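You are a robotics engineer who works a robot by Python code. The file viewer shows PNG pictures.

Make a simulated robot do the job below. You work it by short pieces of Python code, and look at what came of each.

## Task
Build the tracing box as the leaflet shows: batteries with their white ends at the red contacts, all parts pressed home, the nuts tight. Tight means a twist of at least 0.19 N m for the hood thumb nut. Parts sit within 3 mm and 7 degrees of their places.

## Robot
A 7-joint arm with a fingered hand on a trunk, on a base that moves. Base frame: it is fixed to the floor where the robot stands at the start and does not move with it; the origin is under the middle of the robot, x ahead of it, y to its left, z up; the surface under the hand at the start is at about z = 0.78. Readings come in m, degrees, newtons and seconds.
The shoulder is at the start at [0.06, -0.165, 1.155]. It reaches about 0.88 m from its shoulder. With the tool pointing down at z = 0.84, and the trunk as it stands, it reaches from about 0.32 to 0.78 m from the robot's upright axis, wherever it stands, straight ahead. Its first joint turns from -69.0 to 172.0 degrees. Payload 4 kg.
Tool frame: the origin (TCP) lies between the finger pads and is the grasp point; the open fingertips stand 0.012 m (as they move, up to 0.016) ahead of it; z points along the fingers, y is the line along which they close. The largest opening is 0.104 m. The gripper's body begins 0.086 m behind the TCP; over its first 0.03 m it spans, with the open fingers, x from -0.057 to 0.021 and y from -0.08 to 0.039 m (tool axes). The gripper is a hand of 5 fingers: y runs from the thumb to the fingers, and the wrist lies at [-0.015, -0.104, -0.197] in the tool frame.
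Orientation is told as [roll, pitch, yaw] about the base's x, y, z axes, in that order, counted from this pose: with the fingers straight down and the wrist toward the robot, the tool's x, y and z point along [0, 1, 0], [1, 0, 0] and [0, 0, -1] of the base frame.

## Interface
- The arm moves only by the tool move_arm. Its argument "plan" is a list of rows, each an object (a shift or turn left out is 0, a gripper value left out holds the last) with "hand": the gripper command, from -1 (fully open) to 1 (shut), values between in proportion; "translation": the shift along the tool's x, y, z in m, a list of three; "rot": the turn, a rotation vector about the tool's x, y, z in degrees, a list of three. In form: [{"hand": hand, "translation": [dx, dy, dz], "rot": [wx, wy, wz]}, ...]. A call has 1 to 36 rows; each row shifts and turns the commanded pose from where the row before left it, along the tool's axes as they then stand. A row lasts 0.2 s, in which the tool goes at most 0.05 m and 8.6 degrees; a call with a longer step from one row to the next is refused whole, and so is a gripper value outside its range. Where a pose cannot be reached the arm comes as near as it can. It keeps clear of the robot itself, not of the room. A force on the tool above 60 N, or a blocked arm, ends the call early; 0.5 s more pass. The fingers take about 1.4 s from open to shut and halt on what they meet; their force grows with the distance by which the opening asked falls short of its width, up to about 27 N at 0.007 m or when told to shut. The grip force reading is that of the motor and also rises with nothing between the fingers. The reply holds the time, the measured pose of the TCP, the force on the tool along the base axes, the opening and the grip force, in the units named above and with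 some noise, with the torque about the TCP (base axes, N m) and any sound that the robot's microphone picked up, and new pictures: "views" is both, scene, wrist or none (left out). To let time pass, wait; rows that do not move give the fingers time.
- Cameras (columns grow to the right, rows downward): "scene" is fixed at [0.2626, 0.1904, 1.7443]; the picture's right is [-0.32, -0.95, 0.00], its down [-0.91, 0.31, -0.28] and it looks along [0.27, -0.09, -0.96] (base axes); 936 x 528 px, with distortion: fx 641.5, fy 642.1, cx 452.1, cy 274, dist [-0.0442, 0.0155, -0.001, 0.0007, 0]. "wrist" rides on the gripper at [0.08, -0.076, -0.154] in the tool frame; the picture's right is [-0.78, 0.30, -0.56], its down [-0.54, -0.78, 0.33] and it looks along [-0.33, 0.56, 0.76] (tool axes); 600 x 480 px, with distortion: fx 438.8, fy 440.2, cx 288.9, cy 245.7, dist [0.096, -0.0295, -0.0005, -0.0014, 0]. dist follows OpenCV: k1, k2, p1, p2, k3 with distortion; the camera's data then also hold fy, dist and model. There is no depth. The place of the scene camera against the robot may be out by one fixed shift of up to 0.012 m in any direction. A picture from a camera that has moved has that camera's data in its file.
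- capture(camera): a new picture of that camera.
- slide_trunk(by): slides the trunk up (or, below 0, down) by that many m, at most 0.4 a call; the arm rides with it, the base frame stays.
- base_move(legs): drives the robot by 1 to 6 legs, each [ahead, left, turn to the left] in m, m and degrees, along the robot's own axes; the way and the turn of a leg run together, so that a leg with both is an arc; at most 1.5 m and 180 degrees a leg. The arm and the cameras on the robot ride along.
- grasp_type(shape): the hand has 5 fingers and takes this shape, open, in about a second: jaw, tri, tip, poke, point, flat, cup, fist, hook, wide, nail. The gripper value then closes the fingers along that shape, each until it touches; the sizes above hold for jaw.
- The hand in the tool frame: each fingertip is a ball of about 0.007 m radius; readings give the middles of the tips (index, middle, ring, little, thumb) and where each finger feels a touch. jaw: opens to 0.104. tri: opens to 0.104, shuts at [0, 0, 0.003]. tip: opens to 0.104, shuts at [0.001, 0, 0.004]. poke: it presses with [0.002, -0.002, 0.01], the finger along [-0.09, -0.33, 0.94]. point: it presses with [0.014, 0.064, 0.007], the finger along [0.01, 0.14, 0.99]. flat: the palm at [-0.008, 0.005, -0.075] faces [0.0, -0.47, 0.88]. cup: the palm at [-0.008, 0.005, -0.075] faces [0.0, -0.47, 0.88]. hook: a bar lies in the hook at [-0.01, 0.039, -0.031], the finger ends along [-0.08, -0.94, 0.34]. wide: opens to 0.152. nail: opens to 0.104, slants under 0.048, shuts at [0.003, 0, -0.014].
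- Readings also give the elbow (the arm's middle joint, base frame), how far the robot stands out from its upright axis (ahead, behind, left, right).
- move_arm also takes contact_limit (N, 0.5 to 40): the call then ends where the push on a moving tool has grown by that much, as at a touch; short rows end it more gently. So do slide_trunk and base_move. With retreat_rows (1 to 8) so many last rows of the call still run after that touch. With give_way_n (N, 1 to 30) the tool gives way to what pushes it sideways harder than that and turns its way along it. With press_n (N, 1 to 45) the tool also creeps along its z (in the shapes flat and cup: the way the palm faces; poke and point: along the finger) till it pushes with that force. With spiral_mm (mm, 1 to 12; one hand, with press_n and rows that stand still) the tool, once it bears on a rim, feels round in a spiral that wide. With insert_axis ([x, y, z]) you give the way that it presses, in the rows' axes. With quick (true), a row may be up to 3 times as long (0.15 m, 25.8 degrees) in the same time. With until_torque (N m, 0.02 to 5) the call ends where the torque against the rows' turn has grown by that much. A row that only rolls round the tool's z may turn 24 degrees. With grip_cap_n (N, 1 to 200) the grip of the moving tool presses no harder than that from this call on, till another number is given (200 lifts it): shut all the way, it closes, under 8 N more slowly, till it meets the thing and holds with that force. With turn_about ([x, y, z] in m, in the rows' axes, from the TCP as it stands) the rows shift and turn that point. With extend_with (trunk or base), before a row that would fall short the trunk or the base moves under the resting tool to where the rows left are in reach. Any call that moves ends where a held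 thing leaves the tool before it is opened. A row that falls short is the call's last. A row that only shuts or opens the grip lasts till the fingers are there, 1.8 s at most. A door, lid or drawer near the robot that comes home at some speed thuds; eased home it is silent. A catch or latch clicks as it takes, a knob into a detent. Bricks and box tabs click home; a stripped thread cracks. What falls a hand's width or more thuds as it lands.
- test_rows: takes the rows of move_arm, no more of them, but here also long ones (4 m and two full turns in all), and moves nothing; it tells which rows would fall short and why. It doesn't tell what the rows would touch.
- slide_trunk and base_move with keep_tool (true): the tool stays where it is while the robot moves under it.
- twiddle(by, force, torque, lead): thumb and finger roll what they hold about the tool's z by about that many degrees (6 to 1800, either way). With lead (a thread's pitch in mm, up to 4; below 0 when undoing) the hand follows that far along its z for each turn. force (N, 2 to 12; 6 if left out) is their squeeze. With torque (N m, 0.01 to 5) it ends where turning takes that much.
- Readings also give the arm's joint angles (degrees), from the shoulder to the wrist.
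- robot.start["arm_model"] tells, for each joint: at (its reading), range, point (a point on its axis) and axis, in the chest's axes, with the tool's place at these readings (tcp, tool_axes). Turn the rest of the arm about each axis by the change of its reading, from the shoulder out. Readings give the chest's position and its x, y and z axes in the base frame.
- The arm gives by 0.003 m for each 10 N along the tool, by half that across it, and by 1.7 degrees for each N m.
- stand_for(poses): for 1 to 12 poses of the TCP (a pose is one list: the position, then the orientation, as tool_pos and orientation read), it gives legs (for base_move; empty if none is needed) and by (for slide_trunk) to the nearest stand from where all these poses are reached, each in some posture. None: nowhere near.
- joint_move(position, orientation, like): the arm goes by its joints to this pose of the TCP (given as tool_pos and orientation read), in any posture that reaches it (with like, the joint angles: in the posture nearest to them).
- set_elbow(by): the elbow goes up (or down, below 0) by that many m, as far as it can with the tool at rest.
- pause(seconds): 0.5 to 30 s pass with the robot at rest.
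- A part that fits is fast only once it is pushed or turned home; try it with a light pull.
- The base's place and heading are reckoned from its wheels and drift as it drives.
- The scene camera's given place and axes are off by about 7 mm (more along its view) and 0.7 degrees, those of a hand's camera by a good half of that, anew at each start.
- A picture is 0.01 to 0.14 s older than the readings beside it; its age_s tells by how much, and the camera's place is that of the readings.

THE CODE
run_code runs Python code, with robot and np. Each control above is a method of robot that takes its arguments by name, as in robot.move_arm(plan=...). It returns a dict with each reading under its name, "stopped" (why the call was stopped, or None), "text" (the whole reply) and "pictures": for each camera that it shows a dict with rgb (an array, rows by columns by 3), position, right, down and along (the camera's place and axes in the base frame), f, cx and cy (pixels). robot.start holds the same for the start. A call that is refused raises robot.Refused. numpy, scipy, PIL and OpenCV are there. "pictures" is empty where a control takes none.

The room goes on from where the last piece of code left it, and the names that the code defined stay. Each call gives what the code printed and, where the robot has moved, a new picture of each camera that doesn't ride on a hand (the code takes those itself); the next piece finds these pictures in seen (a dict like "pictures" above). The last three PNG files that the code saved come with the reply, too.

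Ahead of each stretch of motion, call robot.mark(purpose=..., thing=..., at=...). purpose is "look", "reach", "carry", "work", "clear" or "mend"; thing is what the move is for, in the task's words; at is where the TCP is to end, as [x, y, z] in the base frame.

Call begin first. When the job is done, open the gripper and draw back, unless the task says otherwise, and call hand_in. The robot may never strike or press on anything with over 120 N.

Request:
begin()

```text
The code runs in /workdir/runs/start0.
time_s: 0.0
tool_pos: [0.3464, 0.1641, 1.0094]
orientation: [0.2, 0.0, 0.0]
wrist_force: [0.6, -0.1, -0.2]
torque: [-0.02, -0.01, -0.01]
opening: 0.1036
gripper_force: 0.1
shape: jaw
fingertips: [[0.0065, 0.0579, 0.0027], [-0.0113, 0.0595, 0.0039], [-0.0277, 0.0594, -0.0003], [-0.043, 0.0572, -0.0193], [0.0001, -0.0592, 0.0018]]
joint angles: [101.2, -2.2, -87.0, 120.0, 68.9, -105.8, 118.6]
elbow: [0.394, -0.131, 1.2223]
trunk travel left (down, up): [-0.65, 0.26]
robot x, y, heading: [0.0036, -0.0026, -0.3]
stands out: [0.469, 0.24, 0.24, 0.24]
chest position: [0.0026, -0.0006, 1.1558]
chest axes: [[1.0, 0.0, -0.0023], [0.0, 1.0, 0.0004], [0.0023, -0.0004, 1.0]]
at 0 s; pictures: scene
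```

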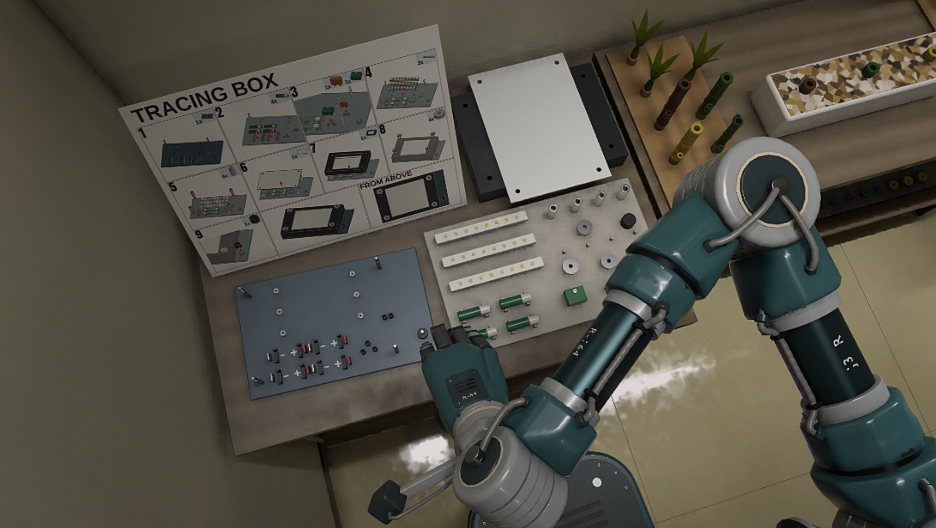

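```python
import os, cv2
from PIL import Image
print(os.getcwd(), os.listdir('.'))
print({k:v for k,v in robot.start.items() if k not in ('pictures','text')})
r=robot.capture(camera='scene')
print(r.keys())
p=r['pictures']['scene']
print({k:v for k,v in p.items() if k!='rgb'})
S0=p
def crop(img,x0,y0,x1,y1,s,name):
    im=Image.fromarray(img).crop((x0,y0,x1,y1)).resize((int((x1-x0)*s),int((y1-y0)*s)),Image.LANCZOS); im.save(name)
crop(p['rgb'],110,15,480,285,4,'a.png')
crop(p['rgb'],220,160,680,420,3.5,'b.png')
r=robot.capture(camera='wrist')
W0=r['pictures']['wrist']
print({k:v for k,v in W0.items() if k!='rgb'})
crop(W0['rgb'],0,0,600,480,2,'c.png')
```

```text
/workdir/runs/start0 ['now.json', '.link', '.new', '.mark', '.shown', 'printed.txt', 'pics']
{'stopped': None, 'time_s': 0.0, 'tool_pos': [0.3464, 0.1641, 1.0094], 'orientation': [0.2, 0.0, 0.0], 'wrist_force': [0.6, -0.1, -0.2], 'torque': [-0.02, -0.01, -0.01], 'opening': 0.1036, 'gripper_force': 0.1, 'shape': 'jaw', 'fingertips': [[0.0065, 0.0579, 0.0027], [-0.0113, 0.0595, 0.0039], [-0.0277, 0.0594, -0.0003], [-0.043, 0.0572, -0.0193], [0.0001, -0.0592, 0.0018]], 'joint angles': [101.2, -2.2, -87.0, 120.0, 68.9, -105.8, 118.6], 'elbow': [0.394, -0.131, 1.2223], 'trunk travel left (down, up)': [-0.65, 0.26], 'robot x, y, heading': [0.0036, -0.0026, -0.3], 'stands out': [0.469, 0.24, 0.24, 0.24], 'chest position': [0.0026, -0.0006, 1.1558], 'chest axes': [[1.0, 0.0, -0.0023], [0.0, 1.0, 0.0004], [0.0023, -0.0004, 1.0]], 'arm_model': {'at': [101.22, -2.23, -87.02, 120.02, 68.94, -105.8, 118.6], 'range': [[-66.0, 170.0], [-23.0, 147.0], [-147.0, 147.0], [2.0, 144.0], [-164.0, 164.0], [-115.0, 115.0], [-172.0, 172.0]], 'point': [[0.0573, -0.0945, 0.0001], [0.0573, -0.1645, 0.0001], [0.1572, -0.1605, 0.0202], [0.3894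, -0.1313, 0.0679], [0.3514, -0.0342, 0.0654], [0.2357, 0.1496, 0.0521], [0.2689, 0.1496, 0.0083]], 'axis': [[0.0, -1.0, 0.0004], [0.1969, -0.0004, -0.9804], [0.9797, 0.039, 0.1967], [-0.1947, -0.0516, 0.9795], [-0.5321, 0.8445, -0.0613], [0.699, 0.479, 0.531], [0.6046, 0.0007, -0.7966]], 'slides': [False, False, False, False, False, False, False], 'tcp': [0.3408, 0.1647, -0.1448], 'tool_axes': [[-0.0006, 1.0, 0.0004], [1.0, 0.0006, 0.0034], [0.0034, 0.0004, -1.0]]}}
dict_keys(['stopped', 'text', 'taken', 'pictures'])
{'position': array([0.2626, 0.1904, 1.7443]), 'right': array([-0.3222, -0.9467,  0.    ]), 'down': array([-0.9077,  0.309 , -0.284 ]), 'along': array([ 0.2688, -0.0915, -0.9588]), 'f': 641.5, 'cx': 452.1, 'cy': 274.0, 'fy': 642.1, 'dist': array([-0.0442,  0.0155, -0.001 ,  0.0007,  0.    ]), 'model': 'radial', 'age_s': 0.116}
{'position': array([0.2696, 0.2445, 1.1636]), 'right': array([ 0.2972, -0.7769,  0.5551]), 'down': array([-0.7775, -0.5344, -0.3316]), 'along': array([ 0.5542, -0.333 , -0.7628]), 'f': 438.8, 'cx': 288.9, 'cy': 245.7, 'fy': 440.2, 'dist': array([ 0.096 , -0.0295, -0.0005, -0.0014,  0.    ]), 'model': 'radial', 'age_s': 0.123}
at 0 s; pictures: a.png, b.png, c.png
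```

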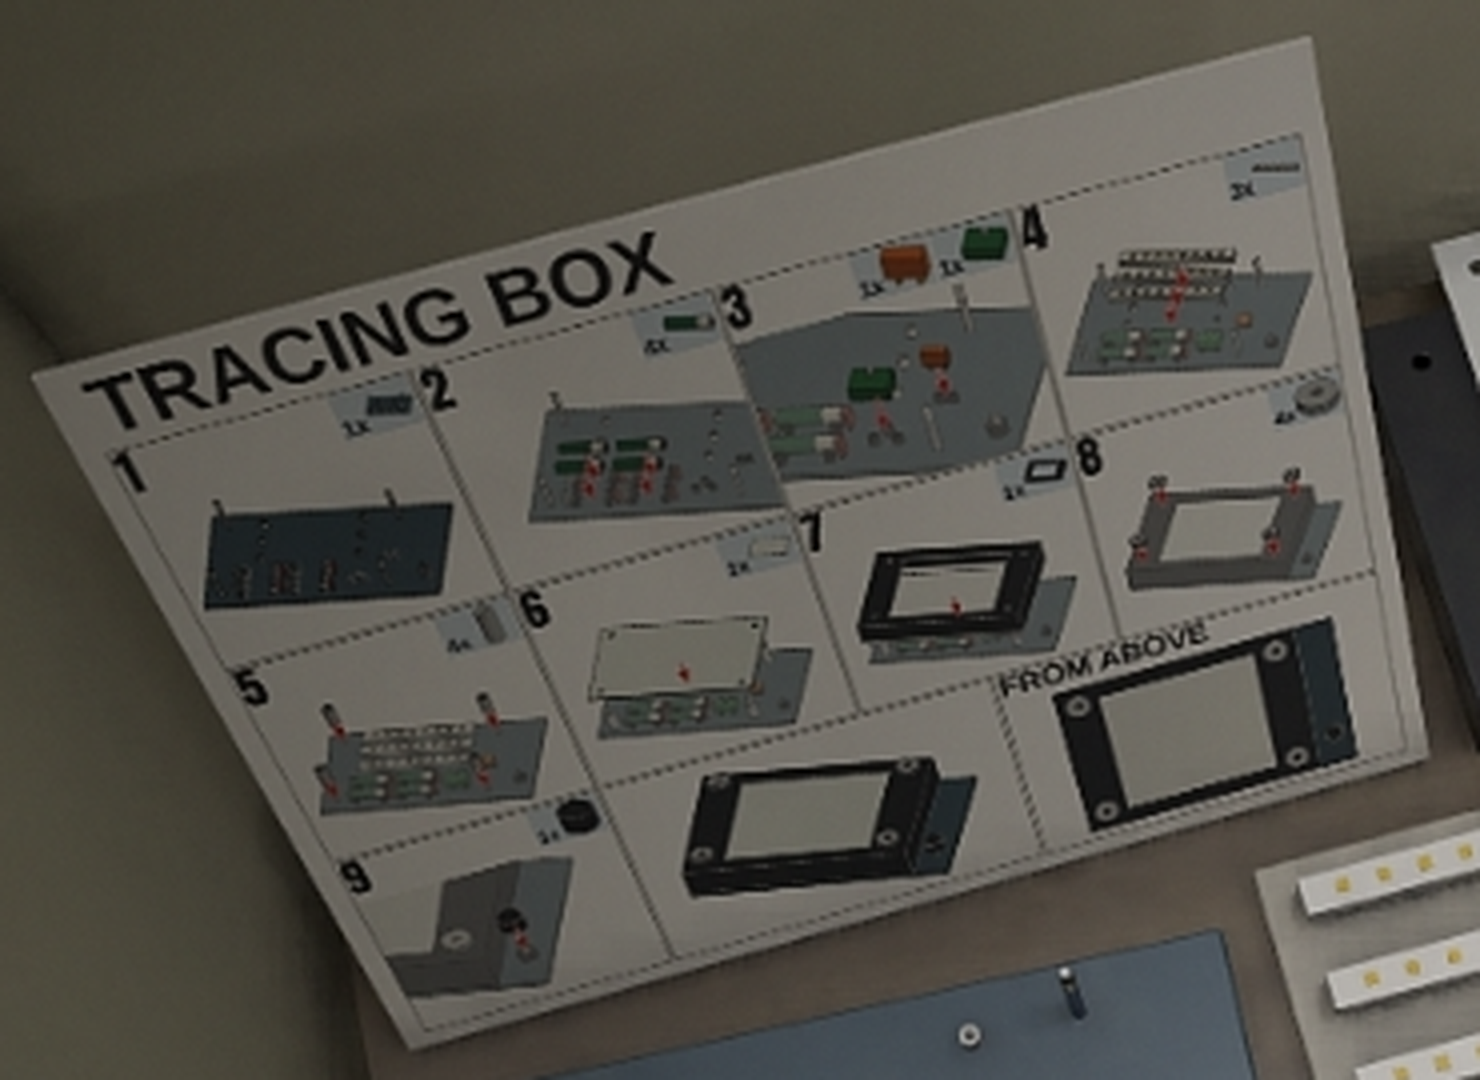

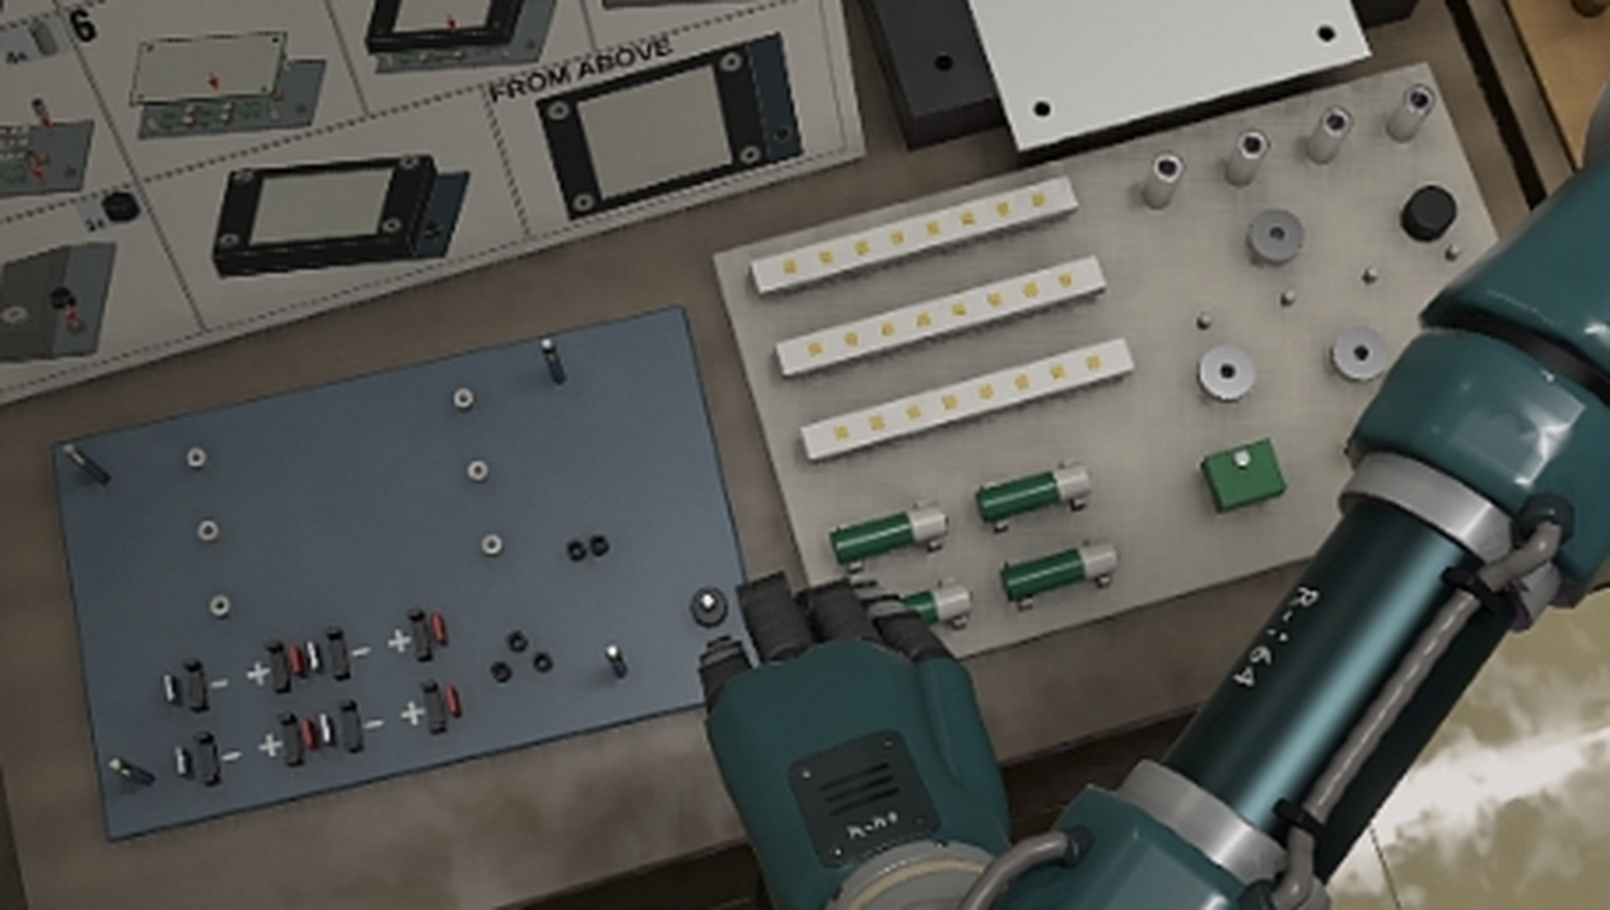

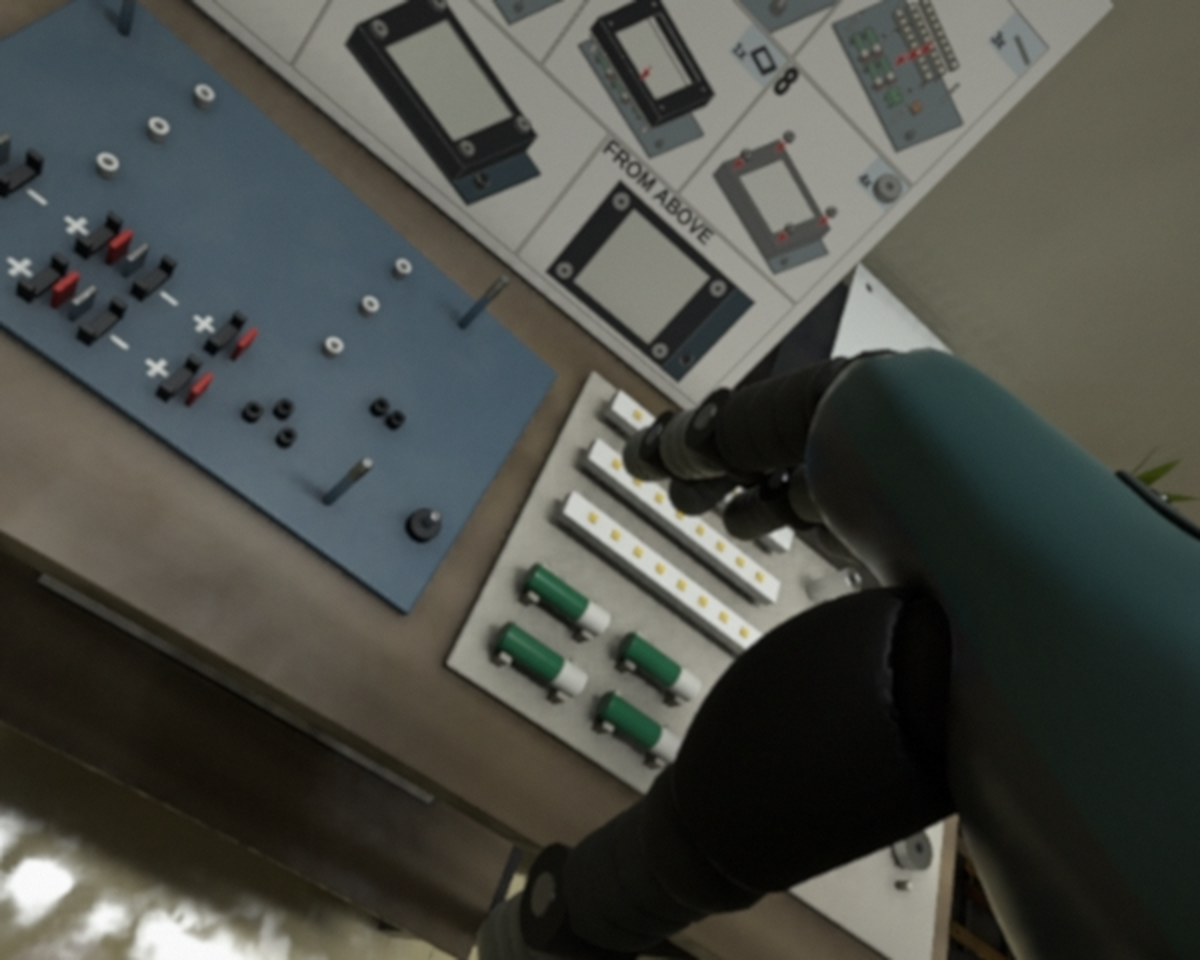

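```python
lib = r'''
import numpy as np, cv2, time
from PIL import Image, ImageDraw
from scipy.spatial.transform import Rotation as Rot
def camR(c): return np.array([c['right'],c['down'],c['along']],float)
def Kof(c): return np.array([[c['f'],0,c['cx']],[0,c.get('fy',c['f']),c['cy']],[0,0,1.]])
def proj(c,P):
    P=np.asarray(P,float); sh=P.shape[:-1]; P=P.reshape(-1,3)
    q=(P-np.asarray(c['position']))@camR(c).T
    x=q[:,0]/q[:,2]; y=q[:,1]/q[:,2]; k1,k2,p1,p2,k3=c['dist']
    r2=x*x+y*y; f=1+k1*r2+k2*r2*r2+k3*r2**3
    xd=x*f+2*p1*x*y+p2*(r2+2*x*x); yd=y*f+p1*(r2+2*y*y)+2*p2*x*y
    return np.stack([c['f']*xd+c['cx'],c['fy']*yd+c['cy']],-1).reshape(sh+(2,))
def ray(c,uv):
    uv=np.asarray(uv,float).reshape(-1,1,2)
    n=cv2.undistortPointsIter(uv,Kof(c),np.asarray(c['dist'],float),None,None,(3,50,1e-10)).reshape(-1,2)
    d=np.c_[n,np.ones(len(n))]@camR(c)
    return d/np.linalg.norm(d,axis=1,keepdims=True)
def back(c,uv,z):
    d=ray(c,uv); p=np.asarray(c['position']); t=(z-p[2])/d[:,2]
    o=p+d*t[:,None]
    return o[0] if np.ndim(uv)==1 else o
def tri(obs):
    A=np.zeros((3,3)); b=np.zeros(3)
    for c,uv in obs:
        d=ray(c,uv)[0]; M=np.eye(3)-np.outer(d,d); A+=M; b+=M@np.asarray(c['position'])
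    P=np.linalg.solve(A,b)
    return P,[np.round(proj(c,P)-np.asarray(uv),1) for c,uv in obs]
def crop(img,x0,y0,x1,y1,s,name=None,gain=1.0,grid=0):
    # pixel centres: u = x0 + (U+0.5)/s - 0.5
    a=np.clip(np.asarray(img,np.float32)*gain,0,255)
    W=int((x1-x0)*s);H=int((y1-y0)*s)
    M=np.array([[1/s,0,x0],[0,1/s,y0]],np.float64)
    o=cv2.warpAffine(a,M,(W,H),flags=cv2.INTER_CUBIC|cv2.WARP_INVERSE_MAP)
    im=Image.fromarray(np.clip(o,0,255).astype(np.uint8))
    if grid:
        d=ImageDraw.Draw(im)
        for u in range(int(np.ceil(x0/grid))*grid,int(x1),grid):
            d.line([((u-x0)*s,0),((u-x0)*s,8)],fill=(255,255,0)); d.text(((u-x0)*s+2,8),str(u),fill=(255,255,0))
        for v in range(int(np.ceil(y0/grid))*grid,int(y1),grid):
            d.line([(0,(v-y0)*s),(8,(v-y0)*s)],fill=(255,255,0)); d.text((10,(v-y0)*s-4),str(v),fill=(255,255,0))
    if name: im.save(name)
    return im
def ortho(c,x0,x1,y0,y1,z,res=0.0004,name=None,gain=1.0,grid=0.02,pts=None):
    # up = +x, left = +y
    H=int((x1-x0)/res);W=int((y1-y0)/res)
    X=x1-np.arange(H)*res; Y=y1-np.arange(W)*res
    P=np.stack(np.broadcast_arrays(X[:,None],Y[None,:],np.array(z)),-1)
    uv=proj(c,P).astype(np.float32)
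    o=cv2.remap(np.asarray(c['rgb'],np.float32),uv[...,0],uv[...,1],cv2.INTER_CUBIC)
    im=Image.fromarray(np.clip(o*gain,0,255).astype(np.uint8)); d=ImageDraw.Draw(im)
    if grid:
        xs=np.arange(np.ceil(x0/grid)*grid,x1,grid); ys=np.arange(np.ceil(y0/grid)*grid,y1,grid)
        for x in xs: d.text((2,(x1-x)/res-5),'%.3f'%x,fill=(255,255,0))
        for y in ys: d.text(((y1-y)/res-14,2),'%.3f'%y,fill=(255,255,0))
        for x in xs:
            for y in ys:
                u=(y1-y)/res;v=(x1-x)/res; d.line([(u-2,v),(u+2,v)],fill=(255,255,0)); d.line([(u,v-2),(u,v+2)],fill=(255,255,0))
    if pts is not None:
        for p in pts:
            u=(y1-p[1])/res;v=(x1-p[0])/res; d.line([(u-5,v),(u+5,v)],fill=(255,0,255)); d.line([(u,v-5),(u,v+5)],fill=(255,0,255))
    if name: im.save(name)
    return im
'''
open('lib.py','w').write(lib); exec(lib)
def cap(cam,n=4):
    ps=[robot.capture(camera=cam)['pictures'][cam] for i in range(n)]
    p=dict(ps[-1]); p['rgb']=np.mean([q['rgb'].astype(np.float32) for q in ps],0)
    for k in ('position','right','down','along'): p[k]=np.mean([q[k] for q in ps],0)
    return p
t=time.time()
S0=cap('scene',8); W0=cap('wrist',8)
print(time.time()-t)
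src=np.float32([[118.5,108],[437.5,24],[467,204],[213,277.5]])
dst=np.float32([[0,0],[1800,0],[1800,1270],[0,1270]])
Hh=cv2.getPerspectiveTransform(src,dst)
o=cv2.warpPerspective(S0['rgb'],Hh,(1800,1270),flags=cv2.INTER_CUBIC)
Image.fromarray(np.clip(o*1.7,0,255).astype(np.uint8)).save('a.png')
ortho(S0,0.28,0.78,-0.25,0.48,0.785,0.0004,'b.png',gain=1.3)
```

```text
11.55610466003418
at 0 s; pictures: a.png, b.png
```

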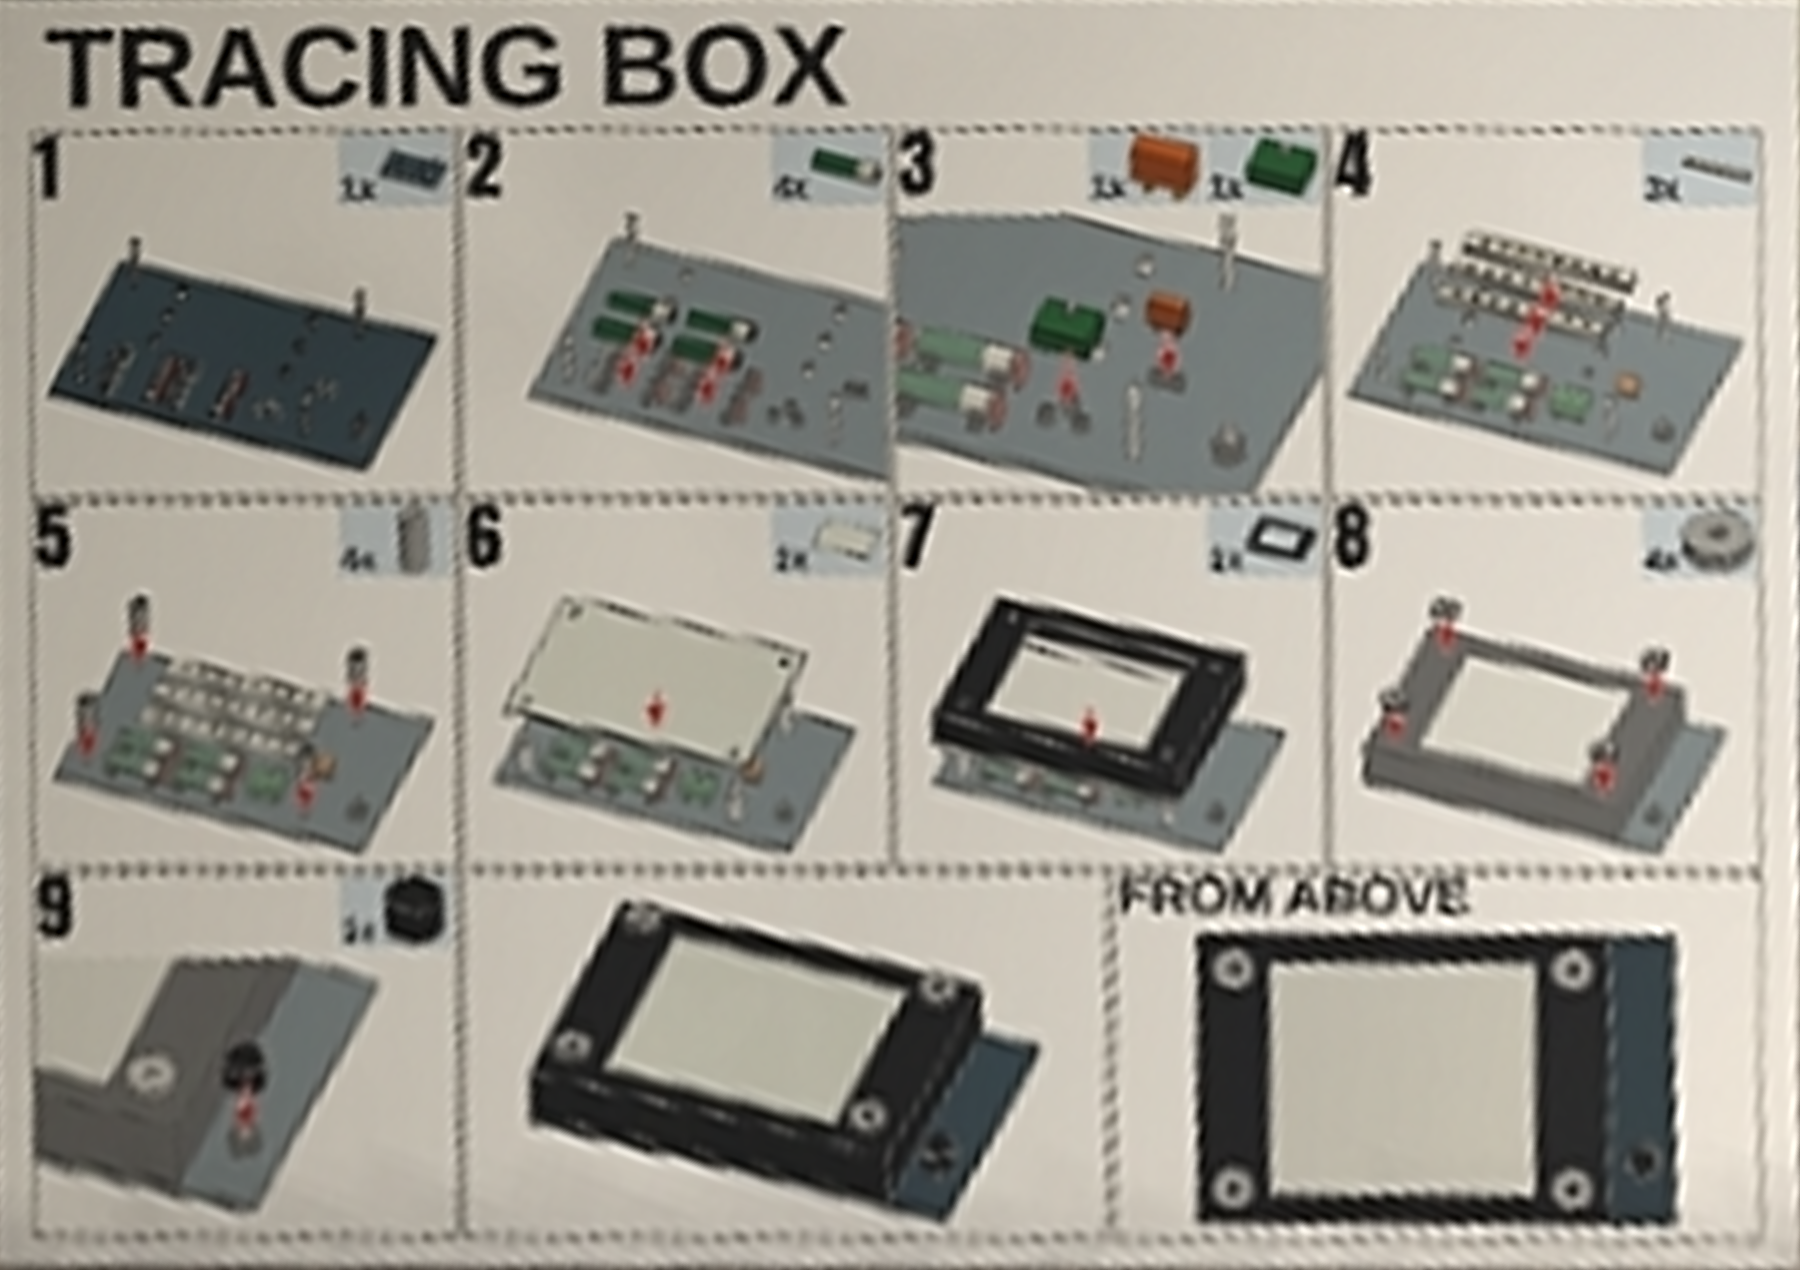

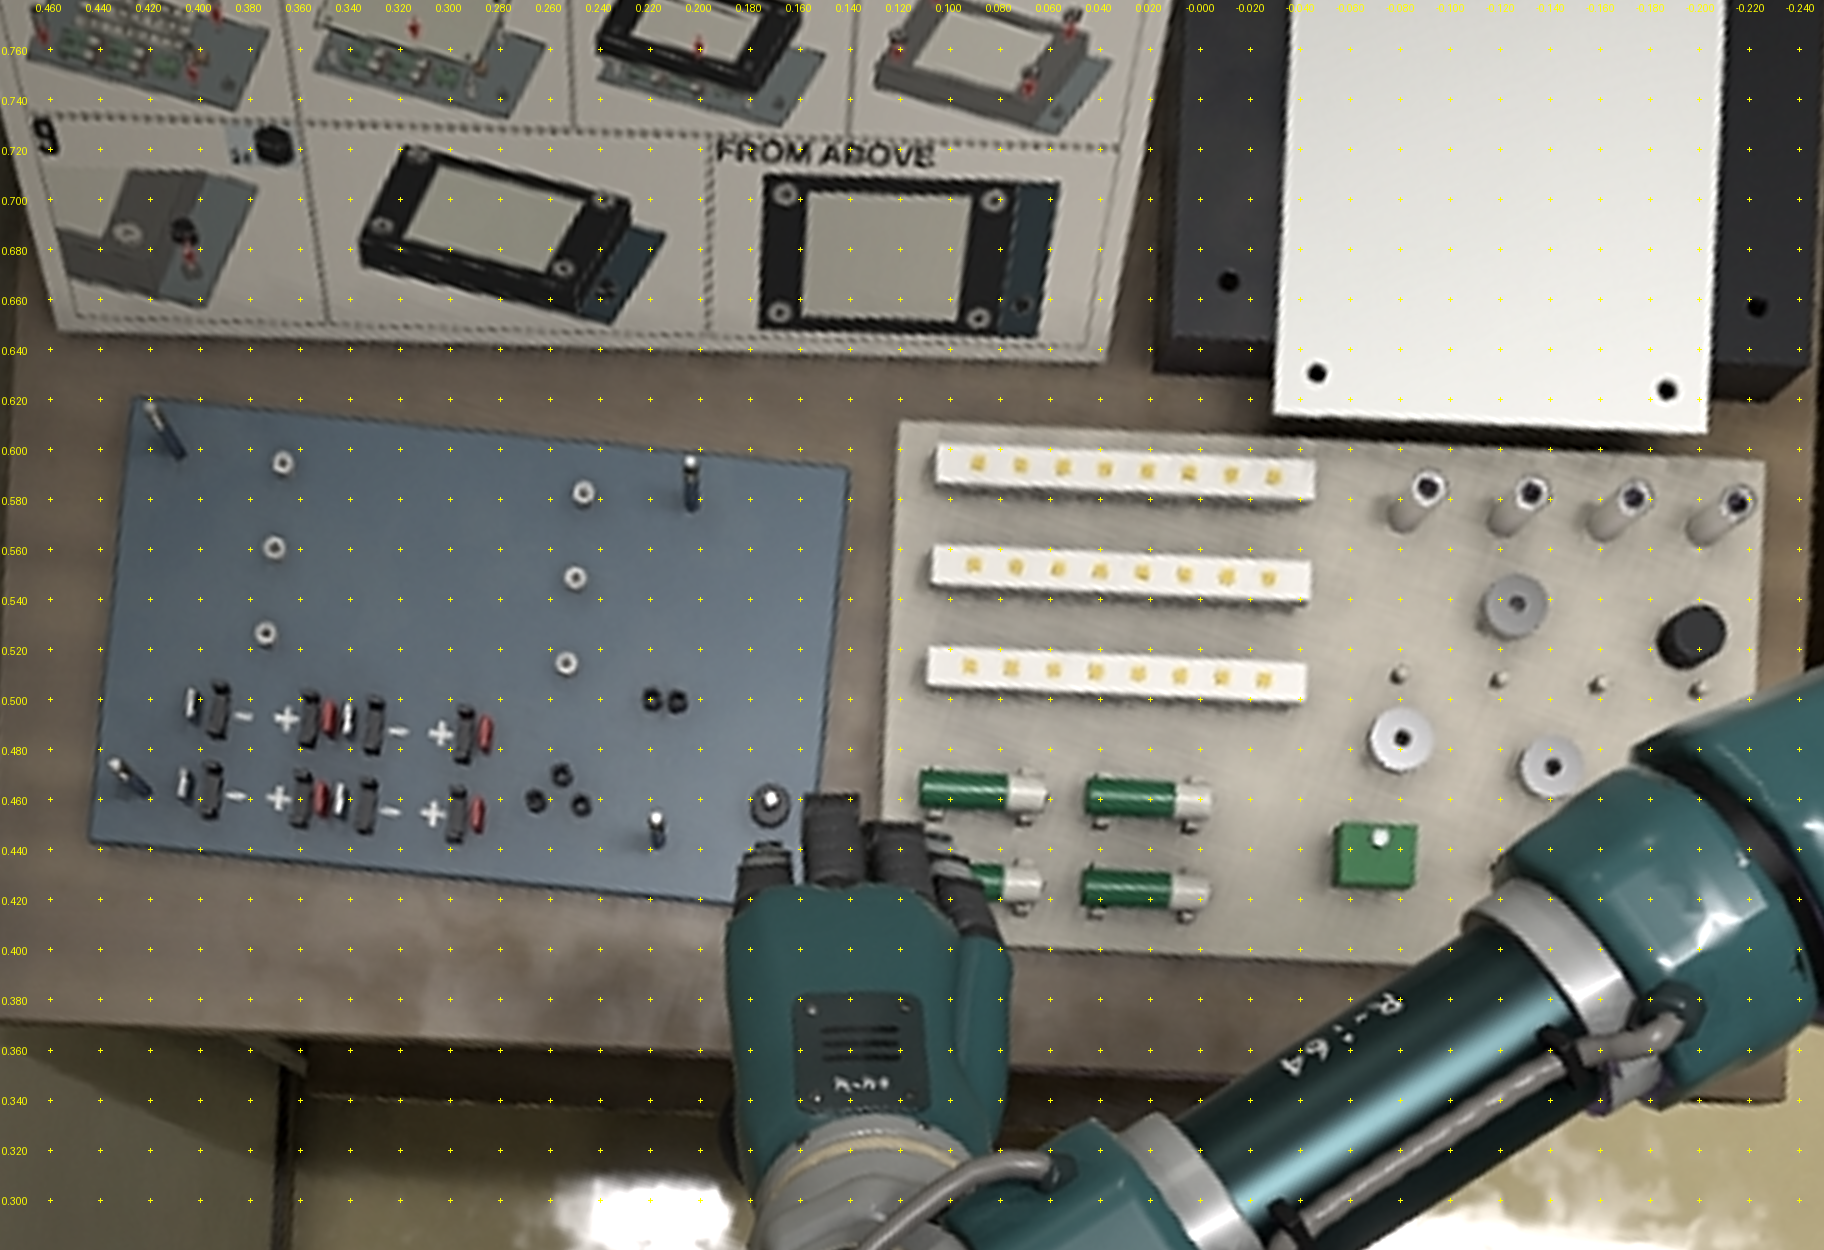

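```python
crop(S0['rgb'],225,240,445,405,8,'a.png',gain=1.4,grid=10)
crop(S0['rgb'],420,165,660,350,7.5,'b.png',gain=1.2,grid=10)
crop(W0['rgb'],0,0,300,320,5,'c.png',gain=1.4,grid=10)
```

```text
at 0 s; pictures: a.png, b.png, c.png
```

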